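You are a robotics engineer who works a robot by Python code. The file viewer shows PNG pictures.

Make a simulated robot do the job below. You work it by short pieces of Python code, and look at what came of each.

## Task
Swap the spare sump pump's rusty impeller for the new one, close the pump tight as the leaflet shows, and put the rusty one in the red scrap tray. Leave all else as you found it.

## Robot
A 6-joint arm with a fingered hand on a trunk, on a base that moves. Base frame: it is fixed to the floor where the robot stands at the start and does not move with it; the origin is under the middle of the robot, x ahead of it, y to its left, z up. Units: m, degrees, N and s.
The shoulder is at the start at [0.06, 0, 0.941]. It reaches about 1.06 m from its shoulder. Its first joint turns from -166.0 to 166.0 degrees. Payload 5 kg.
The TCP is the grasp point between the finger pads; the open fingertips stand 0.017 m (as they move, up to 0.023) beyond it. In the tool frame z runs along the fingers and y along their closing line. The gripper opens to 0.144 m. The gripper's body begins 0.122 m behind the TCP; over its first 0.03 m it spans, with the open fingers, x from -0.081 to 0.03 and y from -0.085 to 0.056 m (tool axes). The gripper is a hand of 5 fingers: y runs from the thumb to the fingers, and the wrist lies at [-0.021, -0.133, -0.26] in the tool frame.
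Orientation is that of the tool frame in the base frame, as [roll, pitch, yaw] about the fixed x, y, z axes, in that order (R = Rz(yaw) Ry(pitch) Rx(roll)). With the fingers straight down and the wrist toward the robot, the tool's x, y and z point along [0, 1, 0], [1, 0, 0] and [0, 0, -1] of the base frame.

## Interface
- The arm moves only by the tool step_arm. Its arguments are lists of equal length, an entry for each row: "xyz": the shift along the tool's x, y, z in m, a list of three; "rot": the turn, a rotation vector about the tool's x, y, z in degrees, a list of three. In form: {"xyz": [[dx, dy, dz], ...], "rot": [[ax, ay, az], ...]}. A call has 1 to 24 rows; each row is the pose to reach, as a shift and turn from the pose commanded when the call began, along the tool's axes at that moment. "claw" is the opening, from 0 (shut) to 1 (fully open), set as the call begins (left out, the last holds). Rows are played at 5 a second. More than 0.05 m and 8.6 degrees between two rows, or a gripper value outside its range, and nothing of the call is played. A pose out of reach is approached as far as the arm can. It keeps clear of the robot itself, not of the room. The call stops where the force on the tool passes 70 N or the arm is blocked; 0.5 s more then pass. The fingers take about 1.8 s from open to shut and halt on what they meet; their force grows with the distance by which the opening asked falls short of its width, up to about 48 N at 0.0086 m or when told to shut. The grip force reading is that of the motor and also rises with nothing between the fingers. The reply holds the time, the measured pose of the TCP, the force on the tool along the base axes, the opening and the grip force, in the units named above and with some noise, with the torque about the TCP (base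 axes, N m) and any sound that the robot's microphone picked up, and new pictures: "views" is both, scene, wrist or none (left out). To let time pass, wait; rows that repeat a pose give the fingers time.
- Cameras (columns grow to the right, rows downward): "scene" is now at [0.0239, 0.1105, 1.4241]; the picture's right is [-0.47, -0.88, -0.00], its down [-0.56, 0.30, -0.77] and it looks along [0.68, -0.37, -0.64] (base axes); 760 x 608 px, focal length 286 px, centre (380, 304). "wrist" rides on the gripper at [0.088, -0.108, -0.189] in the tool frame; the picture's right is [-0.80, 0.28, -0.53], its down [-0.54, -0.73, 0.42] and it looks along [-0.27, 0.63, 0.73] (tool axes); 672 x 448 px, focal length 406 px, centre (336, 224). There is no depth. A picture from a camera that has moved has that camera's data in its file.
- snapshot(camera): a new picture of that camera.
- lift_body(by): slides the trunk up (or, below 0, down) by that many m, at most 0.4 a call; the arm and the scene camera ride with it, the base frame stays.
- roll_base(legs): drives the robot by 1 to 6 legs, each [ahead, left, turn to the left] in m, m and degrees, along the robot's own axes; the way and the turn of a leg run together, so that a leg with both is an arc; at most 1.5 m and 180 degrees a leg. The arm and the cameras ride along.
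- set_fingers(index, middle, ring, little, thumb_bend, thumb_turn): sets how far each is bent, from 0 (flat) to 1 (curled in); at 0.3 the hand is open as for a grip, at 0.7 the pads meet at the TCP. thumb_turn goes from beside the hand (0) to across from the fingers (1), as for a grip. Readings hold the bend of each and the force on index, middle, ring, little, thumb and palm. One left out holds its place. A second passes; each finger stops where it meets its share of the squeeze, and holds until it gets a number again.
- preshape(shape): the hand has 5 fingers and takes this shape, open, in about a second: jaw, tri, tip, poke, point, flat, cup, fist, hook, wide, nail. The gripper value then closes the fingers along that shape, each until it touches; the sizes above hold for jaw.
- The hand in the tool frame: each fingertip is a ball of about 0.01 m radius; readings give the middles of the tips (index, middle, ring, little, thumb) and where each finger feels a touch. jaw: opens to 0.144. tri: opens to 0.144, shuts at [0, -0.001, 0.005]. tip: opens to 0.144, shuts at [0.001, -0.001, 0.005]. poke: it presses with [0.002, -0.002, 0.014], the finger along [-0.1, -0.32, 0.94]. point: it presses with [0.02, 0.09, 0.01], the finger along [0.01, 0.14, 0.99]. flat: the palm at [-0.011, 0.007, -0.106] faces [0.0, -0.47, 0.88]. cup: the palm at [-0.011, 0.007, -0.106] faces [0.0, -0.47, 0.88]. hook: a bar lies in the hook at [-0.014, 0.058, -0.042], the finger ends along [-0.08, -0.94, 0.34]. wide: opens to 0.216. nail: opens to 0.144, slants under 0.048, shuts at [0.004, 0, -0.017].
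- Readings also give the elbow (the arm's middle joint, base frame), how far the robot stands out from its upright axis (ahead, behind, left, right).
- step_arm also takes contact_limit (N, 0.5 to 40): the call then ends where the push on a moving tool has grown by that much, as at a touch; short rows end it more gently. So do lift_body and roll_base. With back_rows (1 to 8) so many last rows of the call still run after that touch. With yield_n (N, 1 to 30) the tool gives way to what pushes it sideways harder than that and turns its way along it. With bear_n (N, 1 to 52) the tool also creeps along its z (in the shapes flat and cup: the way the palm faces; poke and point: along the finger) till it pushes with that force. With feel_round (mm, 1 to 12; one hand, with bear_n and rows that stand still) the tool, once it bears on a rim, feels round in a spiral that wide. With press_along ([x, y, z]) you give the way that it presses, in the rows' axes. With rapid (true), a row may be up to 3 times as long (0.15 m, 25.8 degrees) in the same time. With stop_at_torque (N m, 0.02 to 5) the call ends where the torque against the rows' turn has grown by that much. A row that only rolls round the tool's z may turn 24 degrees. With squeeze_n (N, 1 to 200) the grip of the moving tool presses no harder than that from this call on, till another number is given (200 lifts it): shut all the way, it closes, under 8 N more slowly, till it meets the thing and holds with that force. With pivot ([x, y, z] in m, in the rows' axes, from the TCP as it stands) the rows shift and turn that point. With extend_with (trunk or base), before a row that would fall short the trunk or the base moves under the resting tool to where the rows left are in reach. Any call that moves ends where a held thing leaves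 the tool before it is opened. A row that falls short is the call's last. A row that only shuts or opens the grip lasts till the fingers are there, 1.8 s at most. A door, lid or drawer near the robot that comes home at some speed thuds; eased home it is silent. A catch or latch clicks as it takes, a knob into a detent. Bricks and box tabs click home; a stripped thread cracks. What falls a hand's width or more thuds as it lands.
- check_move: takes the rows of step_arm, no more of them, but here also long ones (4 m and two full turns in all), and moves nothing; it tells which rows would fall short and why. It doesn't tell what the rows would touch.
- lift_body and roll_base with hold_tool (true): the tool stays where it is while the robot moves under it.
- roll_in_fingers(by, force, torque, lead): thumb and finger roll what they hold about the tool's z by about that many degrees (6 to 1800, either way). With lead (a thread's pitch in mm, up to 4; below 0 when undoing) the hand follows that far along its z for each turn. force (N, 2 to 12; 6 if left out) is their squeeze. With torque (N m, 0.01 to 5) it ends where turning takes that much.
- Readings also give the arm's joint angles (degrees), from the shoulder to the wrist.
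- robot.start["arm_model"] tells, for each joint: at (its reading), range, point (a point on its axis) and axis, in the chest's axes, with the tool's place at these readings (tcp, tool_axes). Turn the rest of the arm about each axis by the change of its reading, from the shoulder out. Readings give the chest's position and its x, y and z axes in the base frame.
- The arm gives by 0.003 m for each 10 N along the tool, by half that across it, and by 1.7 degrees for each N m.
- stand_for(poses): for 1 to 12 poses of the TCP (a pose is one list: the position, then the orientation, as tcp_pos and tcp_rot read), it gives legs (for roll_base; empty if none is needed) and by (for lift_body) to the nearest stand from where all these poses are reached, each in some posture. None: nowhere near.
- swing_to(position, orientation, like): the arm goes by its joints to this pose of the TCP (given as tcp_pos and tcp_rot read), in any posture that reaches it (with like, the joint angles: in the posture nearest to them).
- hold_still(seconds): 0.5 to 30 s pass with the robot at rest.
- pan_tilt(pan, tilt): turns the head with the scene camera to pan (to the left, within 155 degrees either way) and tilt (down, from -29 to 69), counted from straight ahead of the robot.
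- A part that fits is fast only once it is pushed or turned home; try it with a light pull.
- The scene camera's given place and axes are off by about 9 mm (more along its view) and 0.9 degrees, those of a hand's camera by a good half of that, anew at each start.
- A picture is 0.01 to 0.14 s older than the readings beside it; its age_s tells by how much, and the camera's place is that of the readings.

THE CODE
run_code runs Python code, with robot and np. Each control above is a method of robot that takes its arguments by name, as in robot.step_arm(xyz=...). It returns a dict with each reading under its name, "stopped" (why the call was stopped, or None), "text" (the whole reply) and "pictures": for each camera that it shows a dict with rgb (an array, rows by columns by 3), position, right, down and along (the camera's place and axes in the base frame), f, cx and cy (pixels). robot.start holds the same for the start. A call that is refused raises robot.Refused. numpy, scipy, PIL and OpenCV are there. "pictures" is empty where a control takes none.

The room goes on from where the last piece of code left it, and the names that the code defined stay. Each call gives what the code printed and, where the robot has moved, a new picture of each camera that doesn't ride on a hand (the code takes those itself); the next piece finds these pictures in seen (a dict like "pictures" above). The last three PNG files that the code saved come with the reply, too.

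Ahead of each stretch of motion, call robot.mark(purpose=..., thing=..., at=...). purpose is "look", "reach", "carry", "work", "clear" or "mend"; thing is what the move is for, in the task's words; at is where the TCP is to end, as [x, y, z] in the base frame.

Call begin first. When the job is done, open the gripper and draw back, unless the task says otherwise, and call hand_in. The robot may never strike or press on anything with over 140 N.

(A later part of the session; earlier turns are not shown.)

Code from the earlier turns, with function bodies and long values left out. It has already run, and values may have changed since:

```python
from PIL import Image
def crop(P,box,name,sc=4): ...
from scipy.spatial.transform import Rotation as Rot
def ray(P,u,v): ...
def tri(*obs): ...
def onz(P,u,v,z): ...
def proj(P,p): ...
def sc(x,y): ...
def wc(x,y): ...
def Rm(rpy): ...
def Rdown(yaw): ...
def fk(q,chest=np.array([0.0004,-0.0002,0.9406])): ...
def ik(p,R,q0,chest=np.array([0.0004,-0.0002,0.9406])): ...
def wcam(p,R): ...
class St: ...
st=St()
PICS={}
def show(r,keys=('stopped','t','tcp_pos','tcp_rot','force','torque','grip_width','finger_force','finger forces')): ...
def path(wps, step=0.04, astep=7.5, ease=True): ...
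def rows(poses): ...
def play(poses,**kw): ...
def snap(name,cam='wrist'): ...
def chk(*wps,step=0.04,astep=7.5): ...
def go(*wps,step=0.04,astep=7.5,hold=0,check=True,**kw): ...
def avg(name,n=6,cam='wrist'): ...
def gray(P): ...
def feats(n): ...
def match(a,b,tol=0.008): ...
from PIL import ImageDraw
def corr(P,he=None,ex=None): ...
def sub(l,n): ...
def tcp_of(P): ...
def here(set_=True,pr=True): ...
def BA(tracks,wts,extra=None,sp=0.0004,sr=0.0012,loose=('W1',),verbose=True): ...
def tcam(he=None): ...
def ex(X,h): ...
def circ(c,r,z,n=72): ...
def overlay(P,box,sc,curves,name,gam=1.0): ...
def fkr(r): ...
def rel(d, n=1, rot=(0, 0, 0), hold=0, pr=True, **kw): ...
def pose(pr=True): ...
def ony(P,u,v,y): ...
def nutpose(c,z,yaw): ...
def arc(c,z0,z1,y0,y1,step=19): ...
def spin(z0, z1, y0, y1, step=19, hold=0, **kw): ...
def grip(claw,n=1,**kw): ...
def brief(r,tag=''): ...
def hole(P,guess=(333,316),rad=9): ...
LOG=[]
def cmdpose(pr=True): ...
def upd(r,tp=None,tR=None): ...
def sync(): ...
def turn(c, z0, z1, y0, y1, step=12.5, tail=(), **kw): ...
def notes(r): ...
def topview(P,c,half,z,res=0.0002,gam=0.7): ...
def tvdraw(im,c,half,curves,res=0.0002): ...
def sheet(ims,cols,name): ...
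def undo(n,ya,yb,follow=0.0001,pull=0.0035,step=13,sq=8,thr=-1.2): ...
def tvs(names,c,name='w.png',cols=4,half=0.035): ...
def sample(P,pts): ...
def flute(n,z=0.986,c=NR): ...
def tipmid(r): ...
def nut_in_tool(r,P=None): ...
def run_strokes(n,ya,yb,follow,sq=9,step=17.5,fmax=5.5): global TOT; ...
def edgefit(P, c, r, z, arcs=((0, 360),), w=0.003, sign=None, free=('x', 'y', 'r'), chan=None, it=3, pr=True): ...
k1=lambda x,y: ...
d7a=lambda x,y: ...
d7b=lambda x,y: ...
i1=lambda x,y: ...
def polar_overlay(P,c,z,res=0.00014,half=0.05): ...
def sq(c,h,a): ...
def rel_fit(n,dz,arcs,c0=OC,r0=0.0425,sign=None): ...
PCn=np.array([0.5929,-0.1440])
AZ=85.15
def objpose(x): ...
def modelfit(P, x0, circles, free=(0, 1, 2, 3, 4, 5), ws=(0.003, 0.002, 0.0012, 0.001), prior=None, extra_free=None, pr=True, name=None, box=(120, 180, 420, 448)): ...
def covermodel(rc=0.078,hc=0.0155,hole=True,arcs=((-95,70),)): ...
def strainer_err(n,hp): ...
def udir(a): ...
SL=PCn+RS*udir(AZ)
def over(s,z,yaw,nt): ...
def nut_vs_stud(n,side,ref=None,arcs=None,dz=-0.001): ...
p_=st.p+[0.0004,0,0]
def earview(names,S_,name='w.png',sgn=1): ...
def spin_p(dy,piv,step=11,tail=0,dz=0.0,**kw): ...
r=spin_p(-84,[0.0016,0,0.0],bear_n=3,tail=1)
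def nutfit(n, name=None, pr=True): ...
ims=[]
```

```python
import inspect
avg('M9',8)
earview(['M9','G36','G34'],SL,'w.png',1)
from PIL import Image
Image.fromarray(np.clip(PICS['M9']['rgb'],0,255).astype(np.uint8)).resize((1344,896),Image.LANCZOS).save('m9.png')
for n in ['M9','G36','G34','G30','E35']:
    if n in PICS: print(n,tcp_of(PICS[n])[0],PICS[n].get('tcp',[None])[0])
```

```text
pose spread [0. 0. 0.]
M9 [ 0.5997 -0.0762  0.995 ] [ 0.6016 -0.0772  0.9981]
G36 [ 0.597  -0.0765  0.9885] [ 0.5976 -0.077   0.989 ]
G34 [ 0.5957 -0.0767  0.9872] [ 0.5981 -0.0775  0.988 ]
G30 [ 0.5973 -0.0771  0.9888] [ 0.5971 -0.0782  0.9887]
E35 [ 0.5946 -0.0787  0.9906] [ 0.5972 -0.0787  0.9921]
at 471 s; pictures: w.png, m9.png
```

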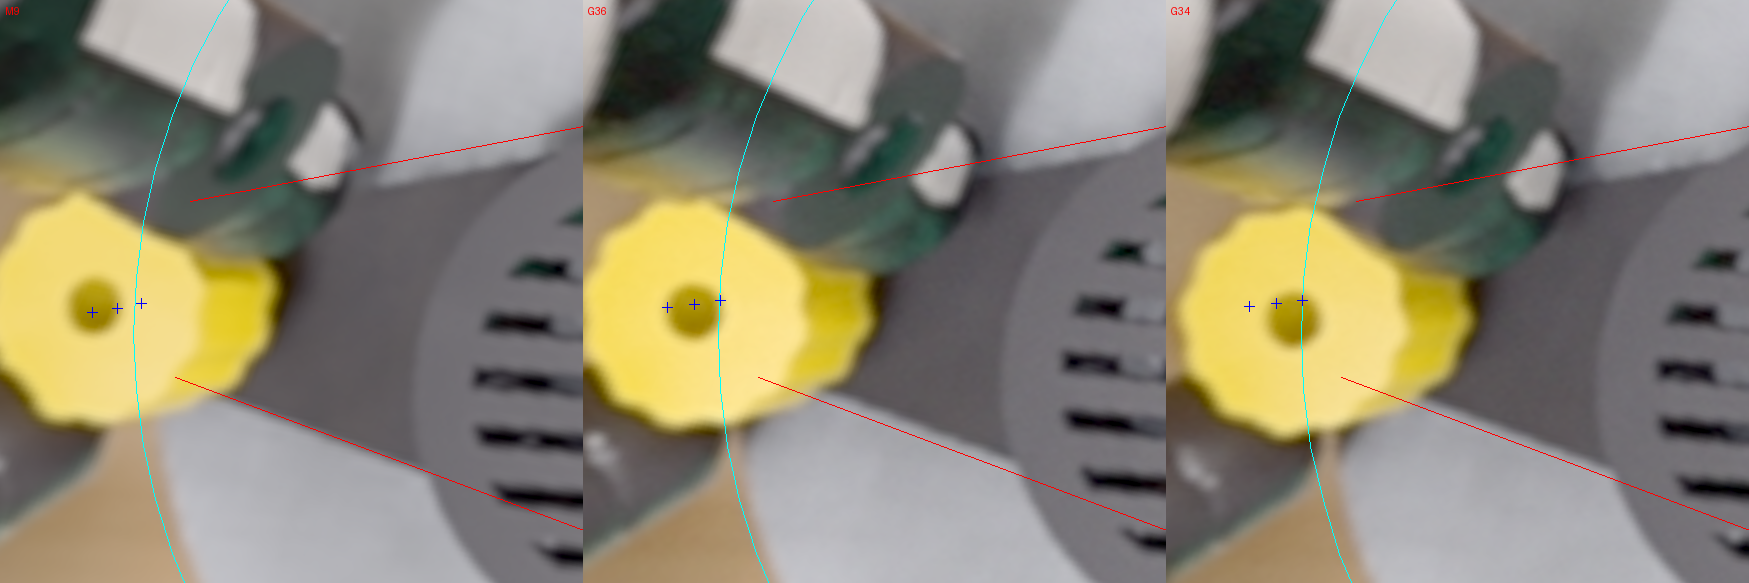

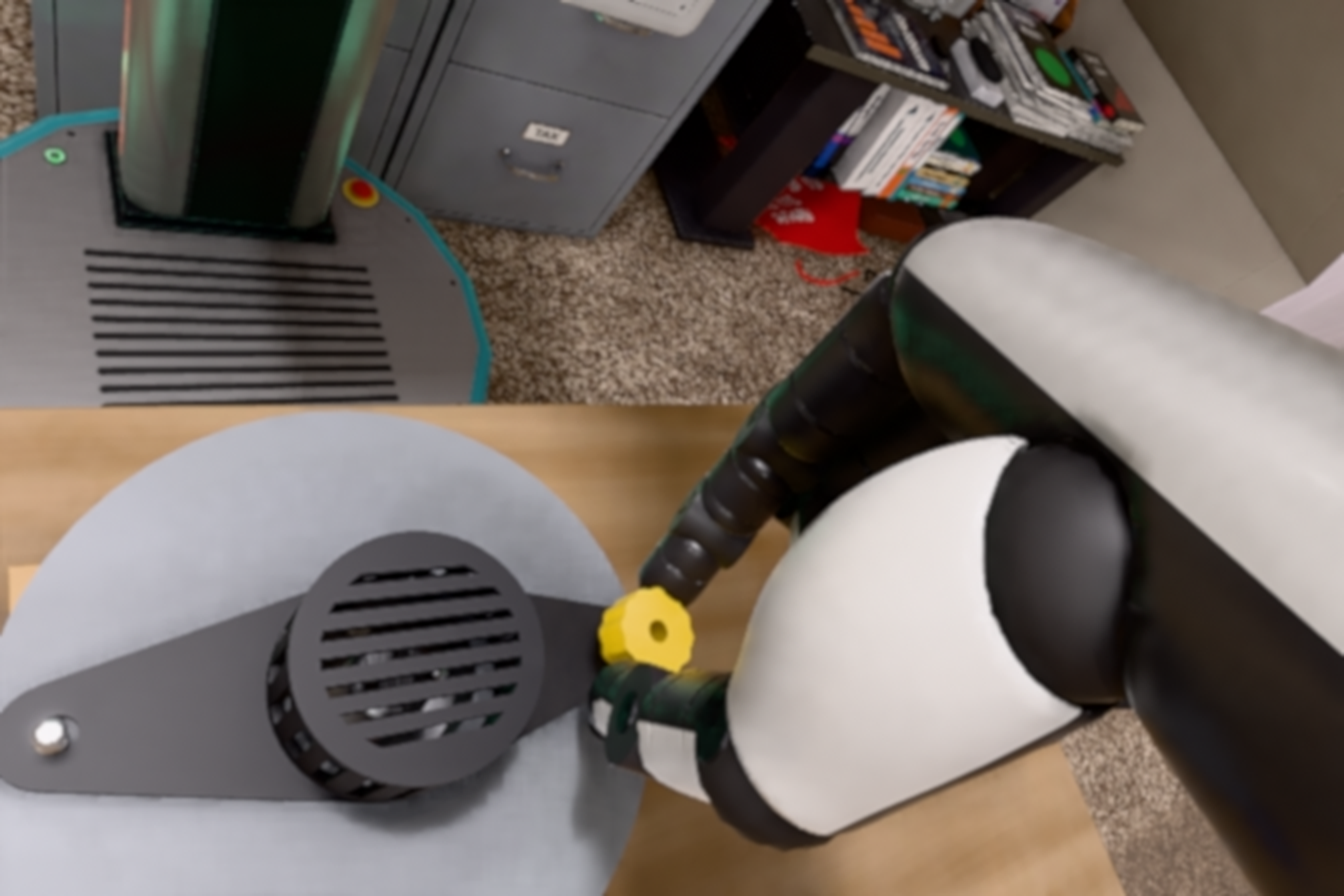

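```python
robot.mark(purpose='mend',thing='left thumb nut',at=[0.5988,-0.0771,0.9925])
sync();print(st.p)
r=rel([0,0,0.002],1,pr=False)
r=rel([-0.0021,0.0003,0],1,hold=1,pr=False);brief(r)
avg('M10',6)
earview(['M10','M9','G34'],SL,'w.png',1)
```

```text
cmd [ 0.6009 -0.0774  0.9949] [-179.92    0.   -131.96] res 0.001
[ 0.6009 -0.0774  0.9949]
 t 472.5 None [0.5991, -0.0768, 0.9969] [180.0, -0.2, -131.9] F [0.5, 0.9, 0.6] T [-0.04, -0.02, 0.01] w 0.0197 ff 8.9 8.9 [[0.0001, 0.0123, 0.0059], None, None, None, [0.0014, -0.0135, 0.0045]] []
pose spread [0. 0. 0.]
at 473 s; pictures: scene, w.png
```

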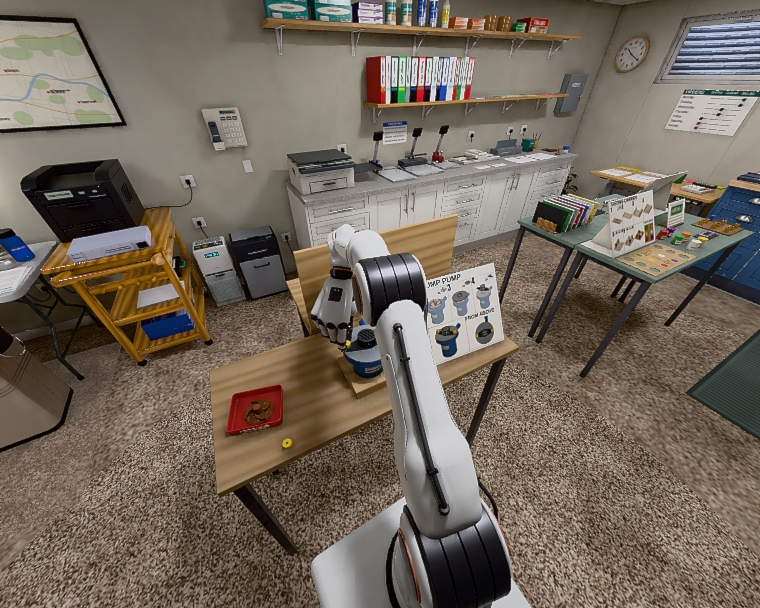

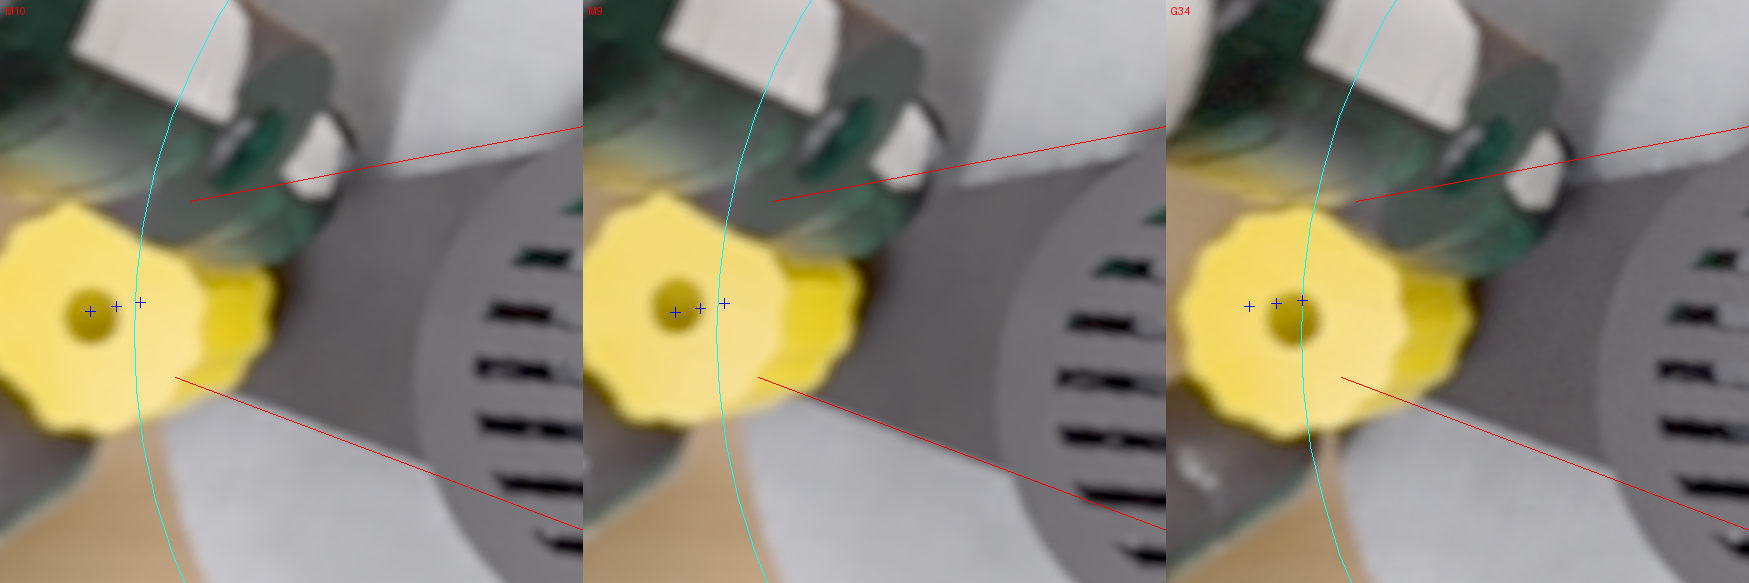

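```python
r=rel([-0.0005,0,-0.0008],1,pr=False)
r=rel([0,0,-0.0065],8,pr=False,contact_limit=2.5);brief(r)
avg('M11',6)
earview(['M11','M10','G34'],SL,'w.png',1)
print(nut_in_tool(st.last,PICS['M11']),tcp_of(PICS['M11'])[0]);sync()
```

```text
t 474.8 stopped in row 7: the force on the tool changed by as much as was asked; the commanded pose now lies on the row's line, as far along as the tool got [0.5984, -0.0758, 0.9923] [180.0, -0.2, -131.8] F [0.2, -2.0, 0.3] T [0.0, 0.03, 0.0] w 0.0198 ff 8.5 9.5 [[0.0006, 0.0102, 0.0065], None, None, None, [0.0015, -0.0136, 0.0043]] []
pose spread [0. 0. 0.]
(array([ 0.0014, -0.0004,  0.0041]), array([327.6456, 316.0156])) [ 0.5971 -0.0763  0.9917]
cmd [ 0.5988 -0.0764  0.992 ] [-179.94    0.09 -131.99] res 0.0008
at 475 s; pictures: scene, w.png
```

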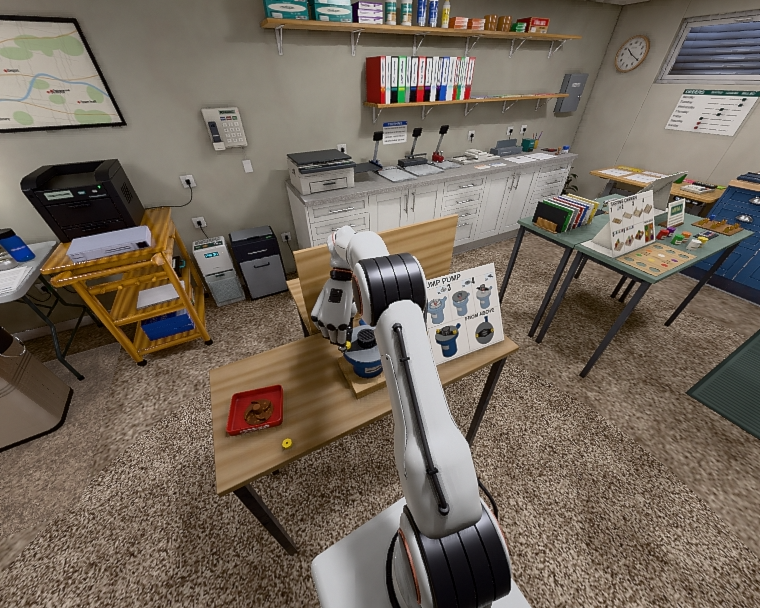

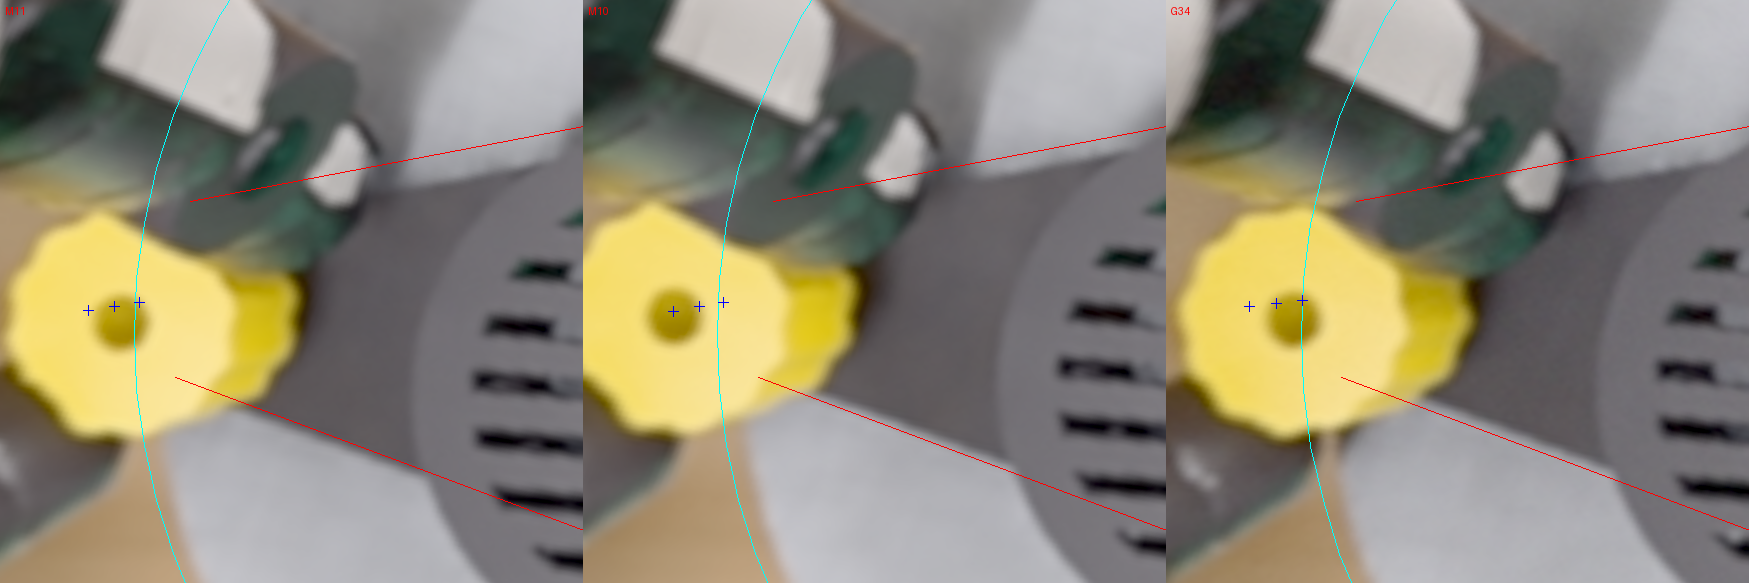

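```python
def spin2(dy,piv,d=(0,0,0),step=11,tail=0,lead_rows=0,**kw):
    n=int(np.ceil(abs(dy)/step));dt=st.R.T@np.array(d,float)
    xyz=[[0,0,0]]*lead_rows+[list(map(float,dt*k/n)) for k in range(1,n+1)];rot=[[0,0,0]]*lead_rows+[[0,0,-dy*k/n] for k in range(1,n+1)]
    xyz+=[xyz[-1]]*tail;rot+=[rot[-1]]*tail
    r=robot.step_arm(xyz=xyz,rot=rot,pivot=list(map(float,piv)),**kw);upd(r);return r
robot.mark(purpose='work',thing='left thumb nut',at=[0.598,-0.078,0.992])
r=spin2(76,(0.0012,-0.0003,0.004),d=(0,-0.0006,0),step=11,tail=1,bear_n=2.5);brief(r);print(notes(r))
avg('M12',6)
print(nut_in_tool(st.last,PICS['M12']),tcp_of(PICS['M12'])[0]);sync()
earview(['M12','E35','E33'],SL,'w.png',1)
```

```text
t 476.9 None [0.5975, -0.0764, 0.9897] [-179.7, 0.1, -56.2] F [-0.9, 1.3, 1.7] T [0.01, 0.02, -0.12] w 0.0188 ff 8.0 8.4 [[0.0024, 0.0123, 0.0053], None, None, None, [0.0008, -0.0129, 0.0044]] []
[]
pose spread [0. 0. 0.]
(array([0.0025, 0.0005, 0.0024]), array([328.1017, 312.9421])) [ 0.5968 -0.0766  0.9892]
cmd [ 0.5975 -0.0766  0.9899] [-179.91   -0.    -55.99] res 0.001
at 477 s; pictures: scene, w.png
```

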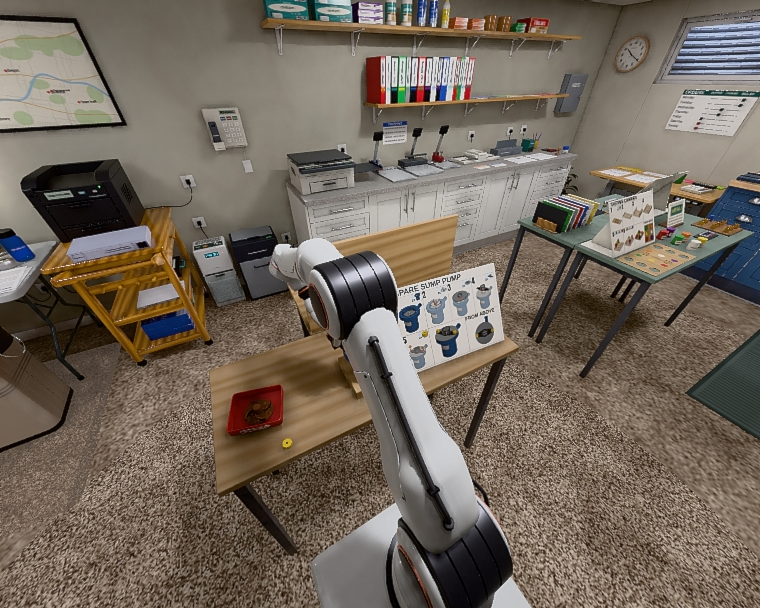

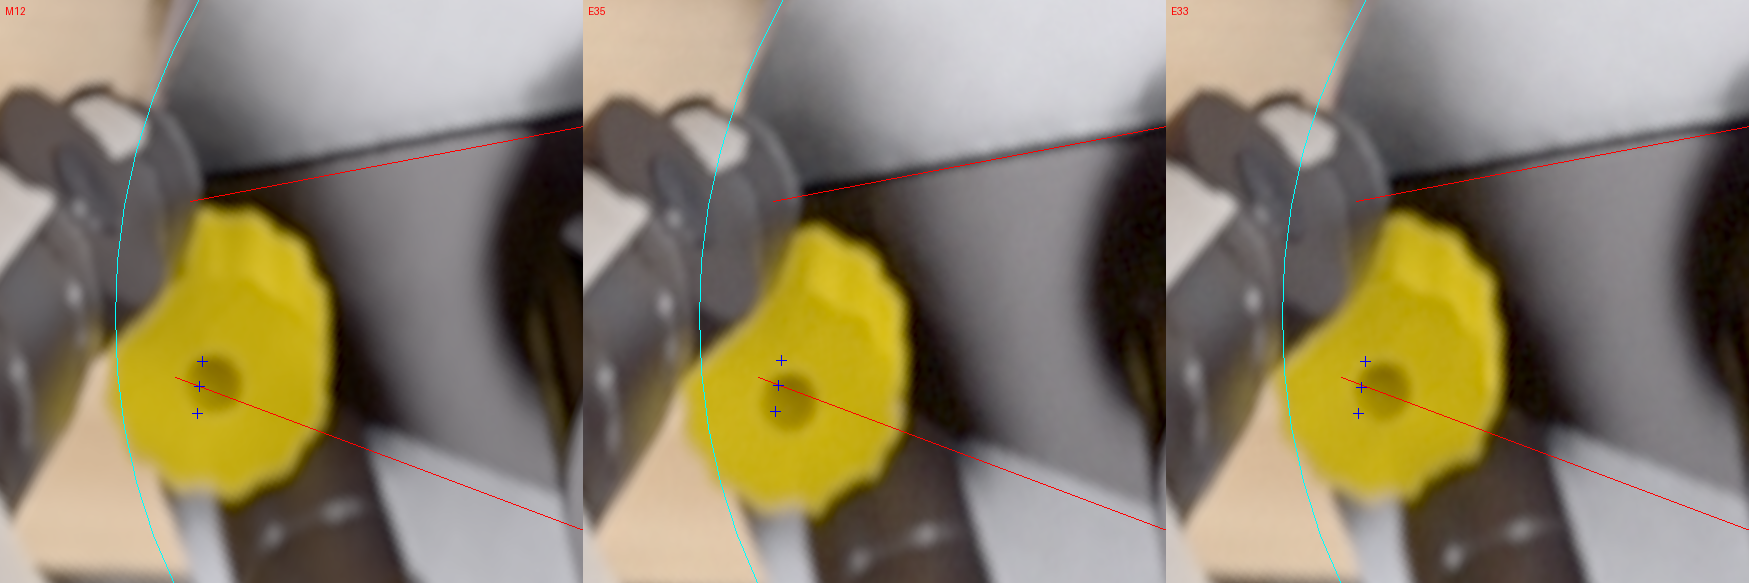

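```python
s=robot.snapshot(camera='wrist');print(s.keys());print(s['text'])
print(st.last['text'])
ims=[]
for n in ['M10','M11','M12','E33','E35','G34']:
    a=np.clip(PICS[n]['rgb'],0,255).astype(np.uint8)
    im=Image.fromarray(a).crop((285,275,375,365)).resize((540,540),Image.BICUBIC)
    im=Image.fromarray((255*(np.asarray(im)/255.)**0.7).astype(np.uint8));ImageDraw.Draw(im).text((5,5),n,fill='red');ims.append(im)
sheet(ims,3,'c.png')
for l in LOG[-10:]:print(l)
```

```text
dict_keys(['stopped', 'text', 'taken', 'pictures'])
taken
t: 476.9
tcp_pos: [0.5975, -0.0764, 0.9897]
tcp_rot: [-179.7, 0.1, -56.2]
force: [-0.9, 1.3, 1.7]
torque: [0.01, 0.02, -0.12]
grip_width: 0.0188
finger_force: 9.1
shape: tip
bend: [0.64, 1.0, 1.0, 1.0, 0.64, 1.0]
finger forces: [8.0, 0.1, 0.1, 0.0, 8.4, 0.0]
fingertips: [[0.0007, 0.0194, 0.0059], [-0.0117, -0.0029, -0.084], [-0.0364, -0.0062, -0.0932], [-0.0522, -0.0075, -0.0997], [0.0009, -0.0208, 0.0042]]
touch: [[0.0024, 0.0123, 0.0053], -, -, -, [0.0008, -0.0129, 0.0044]]
joint angles: [-1.3, 37.8, 0.0, 78.2, -58.5, 117.9, 111.3]
elbow: [0.309, 0.0061, 1.3955]
joints allow a turn about the tool's z of: [80.0, -120.0]
trunk travel left (down, up): [-0.55, 0.04]
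robot x, y, heading: [-0.0035, 0.0002, -0.0]
stands out: [0.765, 0.319, 0.319, 0.319]
chest position: [0.0019, 0.0005, 1.1417]
chest axes: [[1.0, 0.0, -0.0014], [0.0, 1.0, -0.0005], [0.0014, 0.0005, 1.0]]
head pan, tilt: [-28.3, 39.5]
(70, array([ 0.0003, -0.0014,  0.0019]), 0.9894, [-1.0, -1.3, -0.3])
(75, array([-0.0004, -0.0014,  0.0014]), 0.9889, [-0.8, -2.6, 0.0])
(75, array([-0.0009, -0.0004,  0.0026]), 0.9897, [0.1, -2.5, 1.0])
(75, array([-0.0012, -0.0001,  0.0026]), 0.9887, [1.6, -1.4, 0.1])
(75, array([-0.0008, -0.0001,  0.0029]), 0.9893, [2.2, -2.0, 0.7])
(75, array([ 0.0001, -0.0006,  0.0016]), 0.9892, [2.9, -1.0, 1.7])
(75, array([-0.001 , -0.0012,  0.0027]), 0.99, [-1.35, -1.77, -4.76])
(75, array([ 0.0006, -0.0017, -0.0001]), 0.988, [-0.48, -1.63, -6.99])
(75, array([-0.0004, -0.0019, -0.0006]), 0.988, [-1.17, -2.28, -7.36])
(75, array([-0.0005, -0.0003,  0.0014]), 0.989, [0.0, -0.28, -0.03])
at 477 s; pictures: c.png
```

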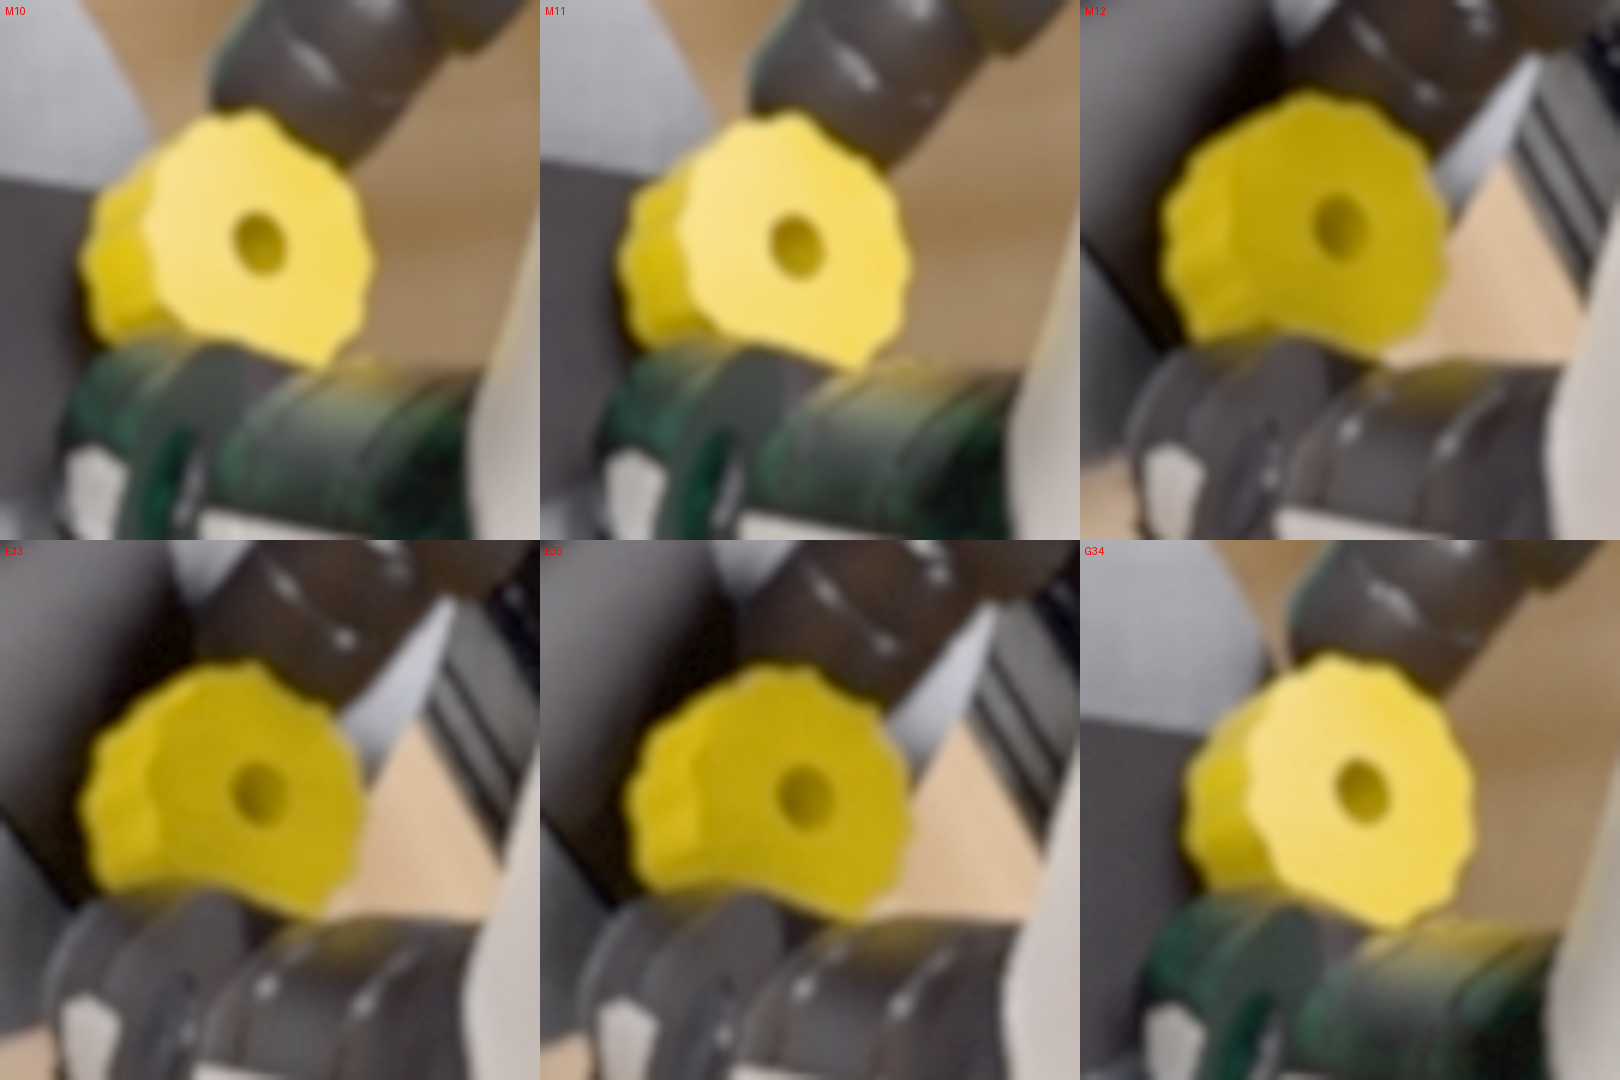

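```python
robot.mark(purpose='work',thing='left thumb nut',at=[0.598,-0.077,0.990])
r=spin2(-77,(0.0012,0.0,0.003),step=11,tail=1,bear_n=2.5);brief(r);print(notes(r))
avg('M13',6)
print(nut_in_tool(st.last,PICS['M13']),tcp_of(PICS['M13'])[0]);sync()
earview(['M13','M11','G34'],SL,'w.png',1)
```

```text
t 479.0 None [0.5996, -0.0762, 0.9905] [179.8, 0.0, -133.1] F [1.6, -0.1, 1.3] T [0.01, 0.01, 0.03] w 0.0201 ff 8.5 8.9 [[0.0004, 0.011, 0.0057], None, None, None, [-0.0006, -0.0126, 0.0042]] []
[]
pose spread [0. 0. 0.]
(array([ 0.0012, -0.0004,  0.0017]), array([330.153 , 315.0855])) [ 0.5972 -0.0753  0.9881]
cmd [ 0.5984 -0.0769  0.9893] [ 179.98    0.08 -132.96] res 0.0009
at 479 s; pictures: scene, w.png
```

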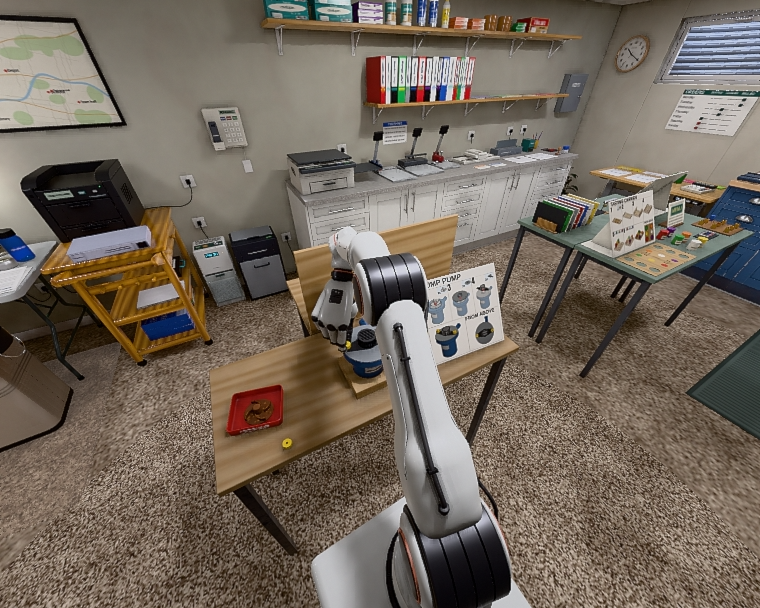

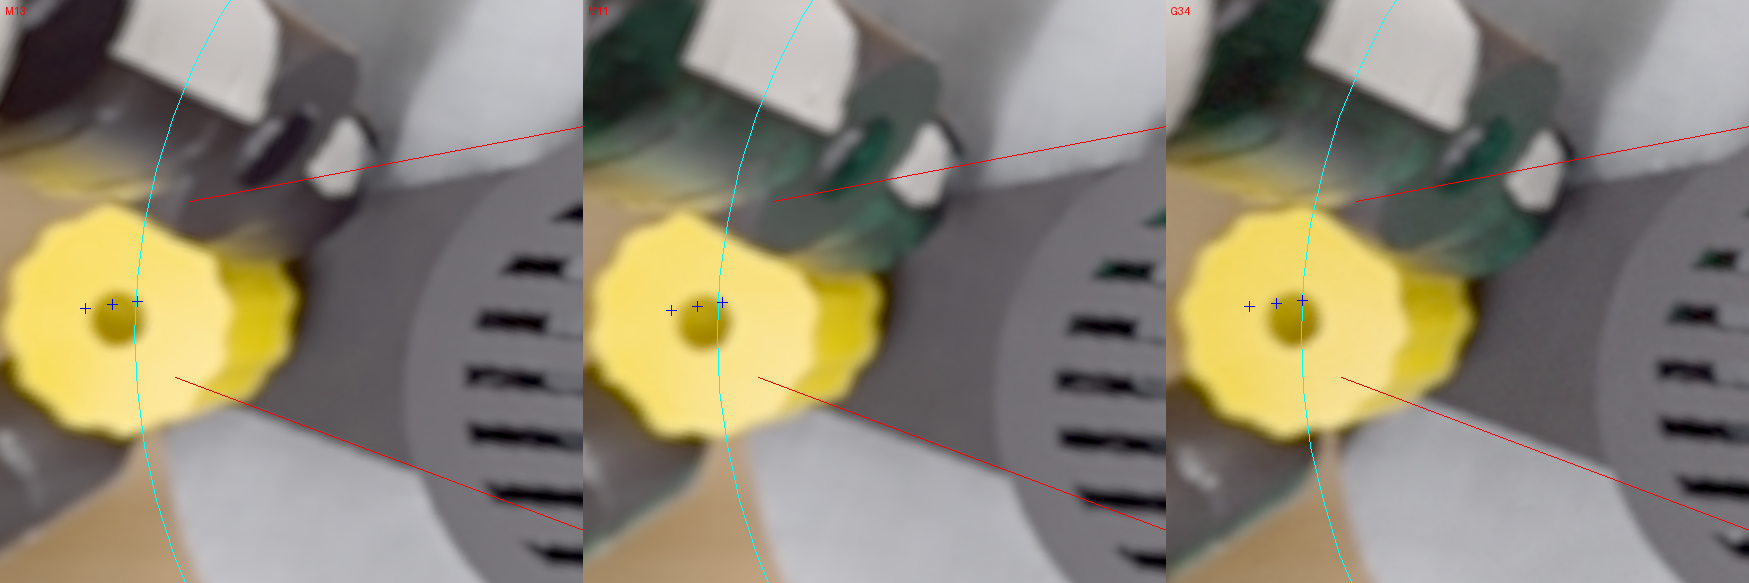

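```python
r=rel([0,0,0.0032],2,hold=2,pr=False);brief(r)
avg('M14',4);print(nut_in_tool(st.last,PICS['M14']),tcp_of(PICS['M14'])[0])
```

```text
t 479.8 None [0.5997, -0.0771, 0.9913] [179.8, 0.1, -132.9] F [1.96, 1.58, -3.92] T [0.03, -0.01, 0.05] w 0.0201 ff 7.8 8.2 [[0.0003, 0.0109, 0.0063], None, None, None, [0.0001, -0.0122, 0.0043]] []
pose spread [0. 0. 0.]
(array([0.0012, 0.    , 0.0032]), array([329.0907, 315.1913])) [ 0.5977 -0.0755  0.9887]
at 480 s; pictures: scene
```

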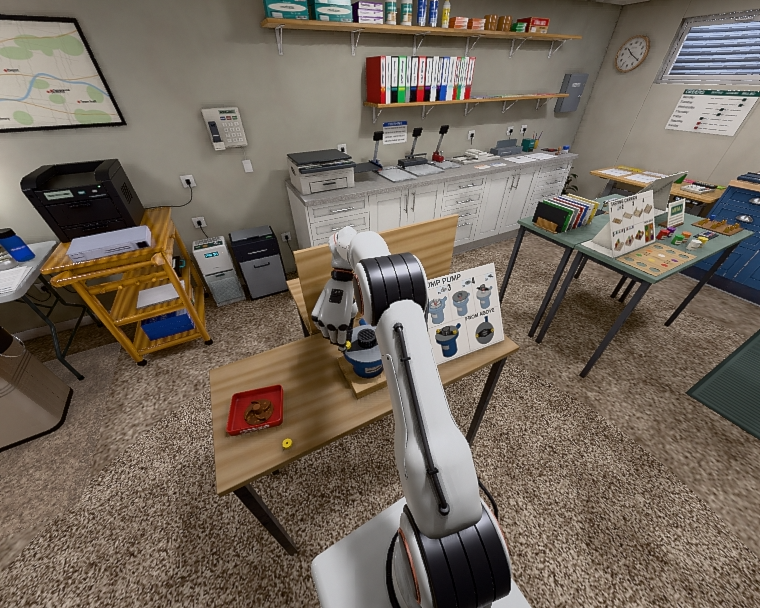

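```python
TL=[];TT=77
def stroke_to(p,yaw,claw,step=19.5,**kw):
    # one call: a row for the fingers, then the turn (and small shift) to TCP p at this yaw
    R1=Rdown(yaw);rv=Rot.from_matrix(st.R.T@R1).as_rotvec(degrees=True);d=st.R.T@(np.array(p)-st.p)
    if np.hypot(rv[0],rv[1])<0.5: rv[:2]=0
    n=max(1,int(np.ceil(abs(rv[2])/step)))
    xyz=[[0,0,0]]+[list(map(float,d*k/n)) for k in range(1,n+1)];rot=[[0,0,0]]+[list(map(float,rv*k/n)) for k in range(1,n+1)]
    r=robot.step_arm(xyz=xyz,rot=rot,claw=claw,**kw)
    if r['stopped'] or 'bear_n' in kw: upd(r);sync()
    else: upd(r,st.p+st.R@np.array(xyz[-1]),st.R@Rot.from_rotvec(rot[-1],degrees=True).as_matrix())
    return r
def down_strokes(n,c,ya,yb,z,sq=9,fmax=5.0,zmin=0.9875,**kw):
    global TT
    for k in range(n):
        zz=max(z(TT),zmin)
        r=stroke_to([*c,zz],ya,0.23)
        if r['stopped'] or 'out of reach' in r['text'] or np.linalg.norm(r['force'])>4: print('BACK',r['text']);return 'stop'
        r=stroke_to([*c,zz-0.0002],yb,0,step=18,squeeze_n=sq,**kw)
        TT+=ya-r['tcp_rot'][2]-2
        P=snap('T%d'%(len(TL)+1));nt,h=nut_in_tool(r,P);F=r['force'];TL.append((TT,nt,r['tcp_pos'],F,r['torque']))
        print(len(TL),round(TT),'t',r['t'],'tcp',r['tcp_pos'],'nut',(nt*1000).round(1),'top',round(zz-0.0002-nt[2],4),'F',F,'Tz',r['torque'][2],'w',r['grip_width'],r['stopped'],notes(r))
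        if r['stopped'] or 'out of reach' in r['text'] or r['grip_width']<0.015: return 'stop'
        if r['torque'][2]>0.09: return 'torque'
        if np.hypot(*F[:2])>fmax: return 'side force'
    return 'more'
robot.mark(purpose='work',thing='left thumb nut',at=[0.598,-0.0772,0.988])
sync()
zf=lambda t:0.9908-t/360*0.001
print(down_strokes(3,(0.5980,-0.0772),-58,-133,zf))
```

```text
cmd [ 0.5989 -0.0772  0.9929] [-179.9     0.04 -132.92] res 0.001
1 150 t 485.6 tcp [0.599, -0.0762, 0.9895] nut [ 1.1 -0.7  2. ] top 0.9884 F [1.6, 1.2, -0.1] Tz 0.0 w 0.0221 None []
2 223 t 490.1 tcp [0.5985, -0.0771, 0.9897] nut [ 1.1 -0.3  2. ] top 0.9882 F [5.4, 0.0, 0.6] Tz 0.02 w 0.0211 None []
side force
at 490 s; pictures: scene
```

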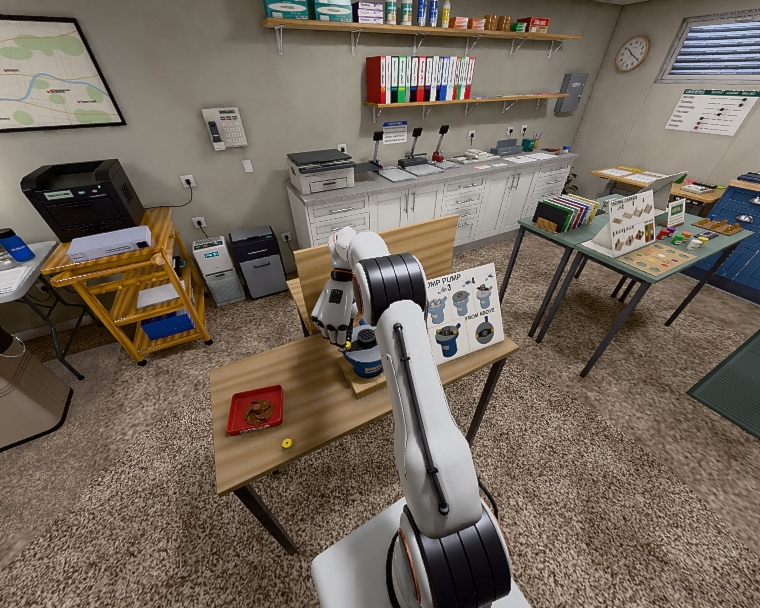

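```python
print(down_strokes(4,(0.5986,-0.0777),-58,-133,zf))
earview(['T1','T3','T%d'%len(TL)],SL,'w.png',1)
```

```text
3 296 t 495.1 tcp [0.6002, -0.077, 0.9893] nut [0.9 0.3 1.8] top 0.9882 F [0.6, 0.0, 0.0] Tz 0.02 w 0.0204 None []
4 370 t 499.5 tcp [0.5978, -0.0763, 0.9899] nut [ 1.3 -1.2  1.5] top 0.9882 F [0.1, 1.2, -0.5] Tz 0.03 w 0.0182 None []
5 443 t 503.9 tcp [0.5992, -0.0782, 0.9896] nut [ 1.1 -0.3  1.2] top 0.9884 F [1.9, -0.1, 0.3] Tz 0.04 w 0.0221 None []
6 516 t 508.3 tcp [0.5993, -0.0765, 0.9895] nut [ 0.8 -0.2  2.5] top 0.9869 F [0.0, 1.2, 0.8] Tz 0.03 w 0.0212 None []
more
at 508 s; pictures: scene, w.png
```

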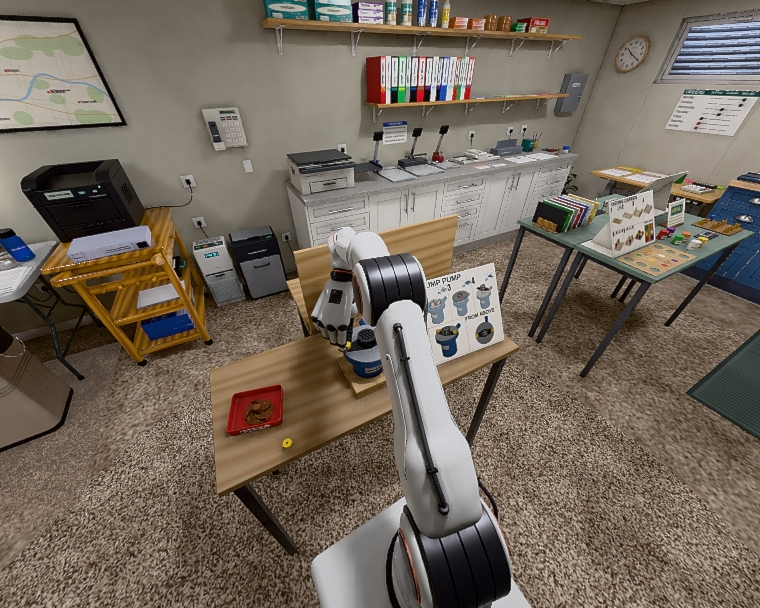

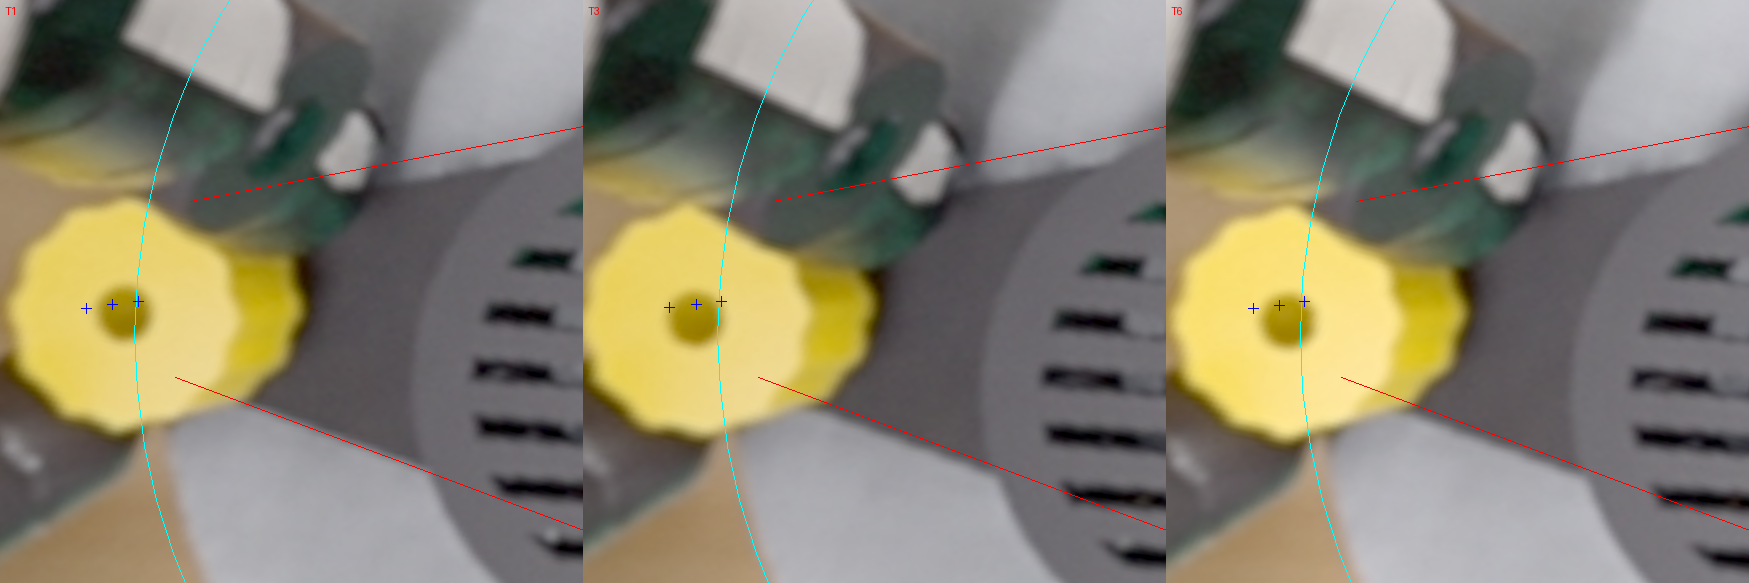

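```python
print(down_strokes(9,(0.5986,-0.0777),-63,-133,zf))
earview(['T1','T6','T%d'%len(TL)],SL,'w.png',1)
```

```text
7 584 t 512.7 tcp [0.5997, -0.0768, 0.9887] nut [1.1 0.4 1.1] top 0.988 F [3.8, -0.5, -0.2] Tz 0.03 w 0.0207 None []
8 652 t 517.3 tcp [0.5993, -0.0771, 0.9888] nut [0.5 0.9 2.2] top 0.9868 F [1.3, -0.5, 0.4] Tz 0.02 w 0.0234 None []
9 720 t 521.8 tcp [0.6, -0.0766, 0.9875] nut [ 1.2 -0.3  1.3] top 0.9875 F [1.2, 1.5, -0.1] Tz 0.02 w 0.02 None []
10 788 t 526.5 tcp [0.5987, -0.0784, 0.9885] nut [ 0.7 -0.3  2.1] top 0.9865 F [-0.1, 0.6, -0.3] Tz 0.05 w 0.0193 None []
11 857 t 531.2 tcp [0.5987, -0.0784, 0.987] nut [0.2 0.4 2.1] top 0.9863 F [0.6, -1.1, 0.6] Tz 0.02 w 0.0206 None []
12 925 t 535.6 tcp [0.5984, -0.078, 0.9867] nut [ 0.4 -0.3  1.7] top 0.9865 F [0.4, 0.0, 0.3] Tz 0.05 w 0.0193 None []
13 993 t 540.6 tcp [0.5989, -0.0769, 0.9886] nut [ 0.8 -0.1  2.1] top 0.9859 F [3.7, 0.4, 0.6] Tz 0.0 w 0.0215 None []
14 1061 t 545.6 tcp [0.5987, -0.0763, 0.9883] nut [ 1.4 -0.1  2.8] top 0.985 F [2.3, 1.9, 0.4] Tz 0.02 w 0.0201 None []
15 1129 t 549.9 tcp [0.5991, -0.0767, 0.9887] nut [ 2.2 -0.9  3.3] top 0.9844 F [2.7, 2.0, 1.1] Tz 0.05 w 0.0205 None []
more
at 550 s; pictures: scene, w.png
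```

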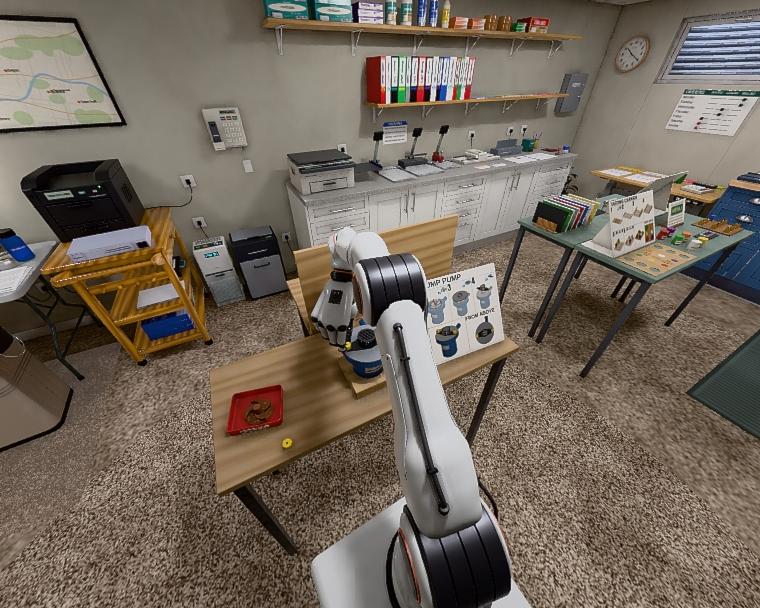

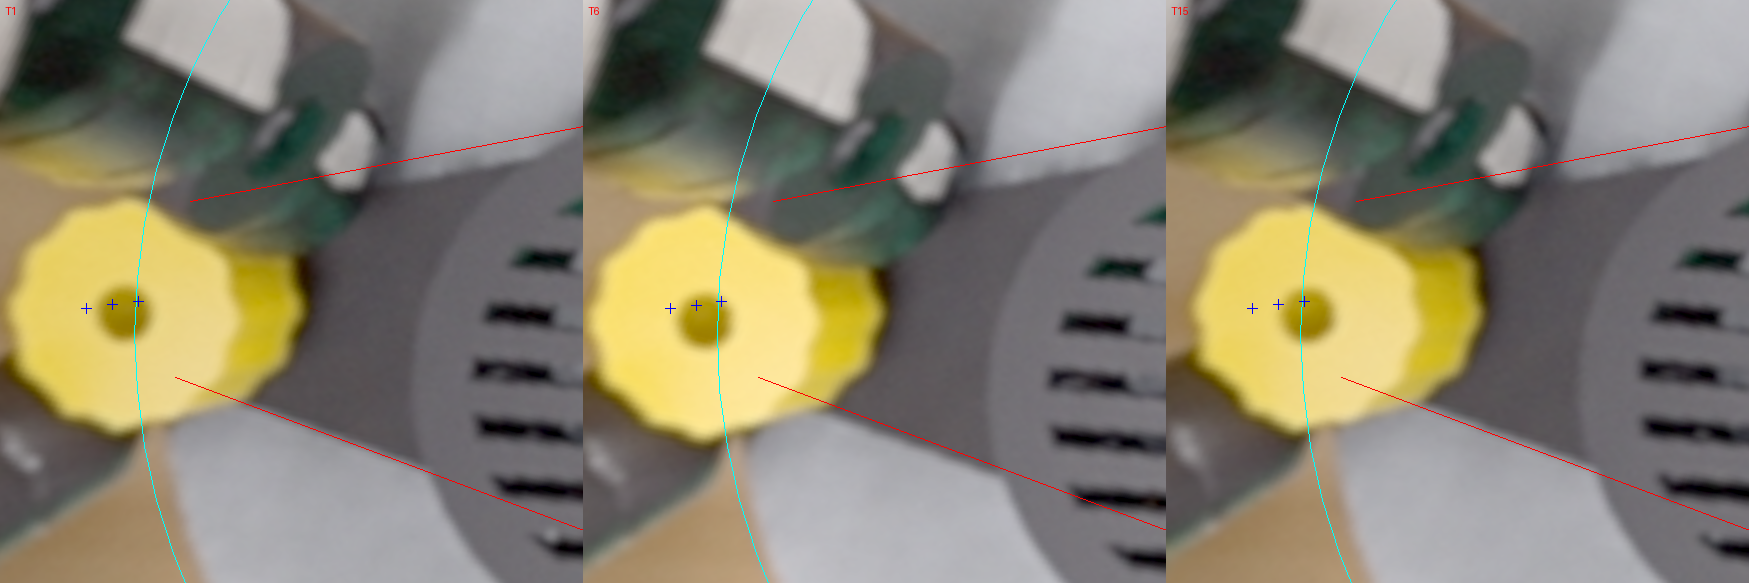

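```python
print(down_strokes(6,(0.5987,-0.0775),-65,-133,zf,sq=12,zmin=0.9872,stop_at_torque=0.1))
earview(['T1','T15','T%d'%len(TL)],SL,'w.png',1)
```

```text
16 1195 t 554.3 tcp [0.5978, -0.0758, 0.9883] nut [ 1.3 -1.1  2.4] top 0.9851 F [2.0, 0.8, 0.0] Tz 0.01 w 0.0182 None []
17 1262 t 559.0 tcp [0.598, -0.0775, 0.988] nut [ 0.8 -0.3  2.3] top 0.985 F [2.1, 0.4, 0.1] Tz 0.03 w 0.0197 None []
18 1328 t 563.4 tcp [0.5981, -0.0778, 0.9864] nut [0.5 0.4 2.8] top 0.9842 F [2.9, -1.7, 1.0] Tz 0.03 w 0.0188 None []
19 1394 t 567.8 tcp [0.599, -0.077, 0.9868] nut [0.3 0.8 3.7] top 0.9833 F [4.2, -0.3, 0.0] Tz 0.06 w 0.0174 None []
20 1460 t 572.3 tcp [0.598, -0.0766, 0.9869] nut [ 0.7 -0.7  2.6] top 0.9844 F [1.6, 0.5, 0.3] Tz 0.01 w 0.0208 None []
21 1526 t 576.8 tcp [0.5977, -0.0759, 0.9859] nut [ 1.4 -1.5  2.1] top 0.9849 F [1.4, 2.7, 0.3] Tz 0.0 w 0.0196 None []
more
at 577 s; pictures: scene, w.png
```

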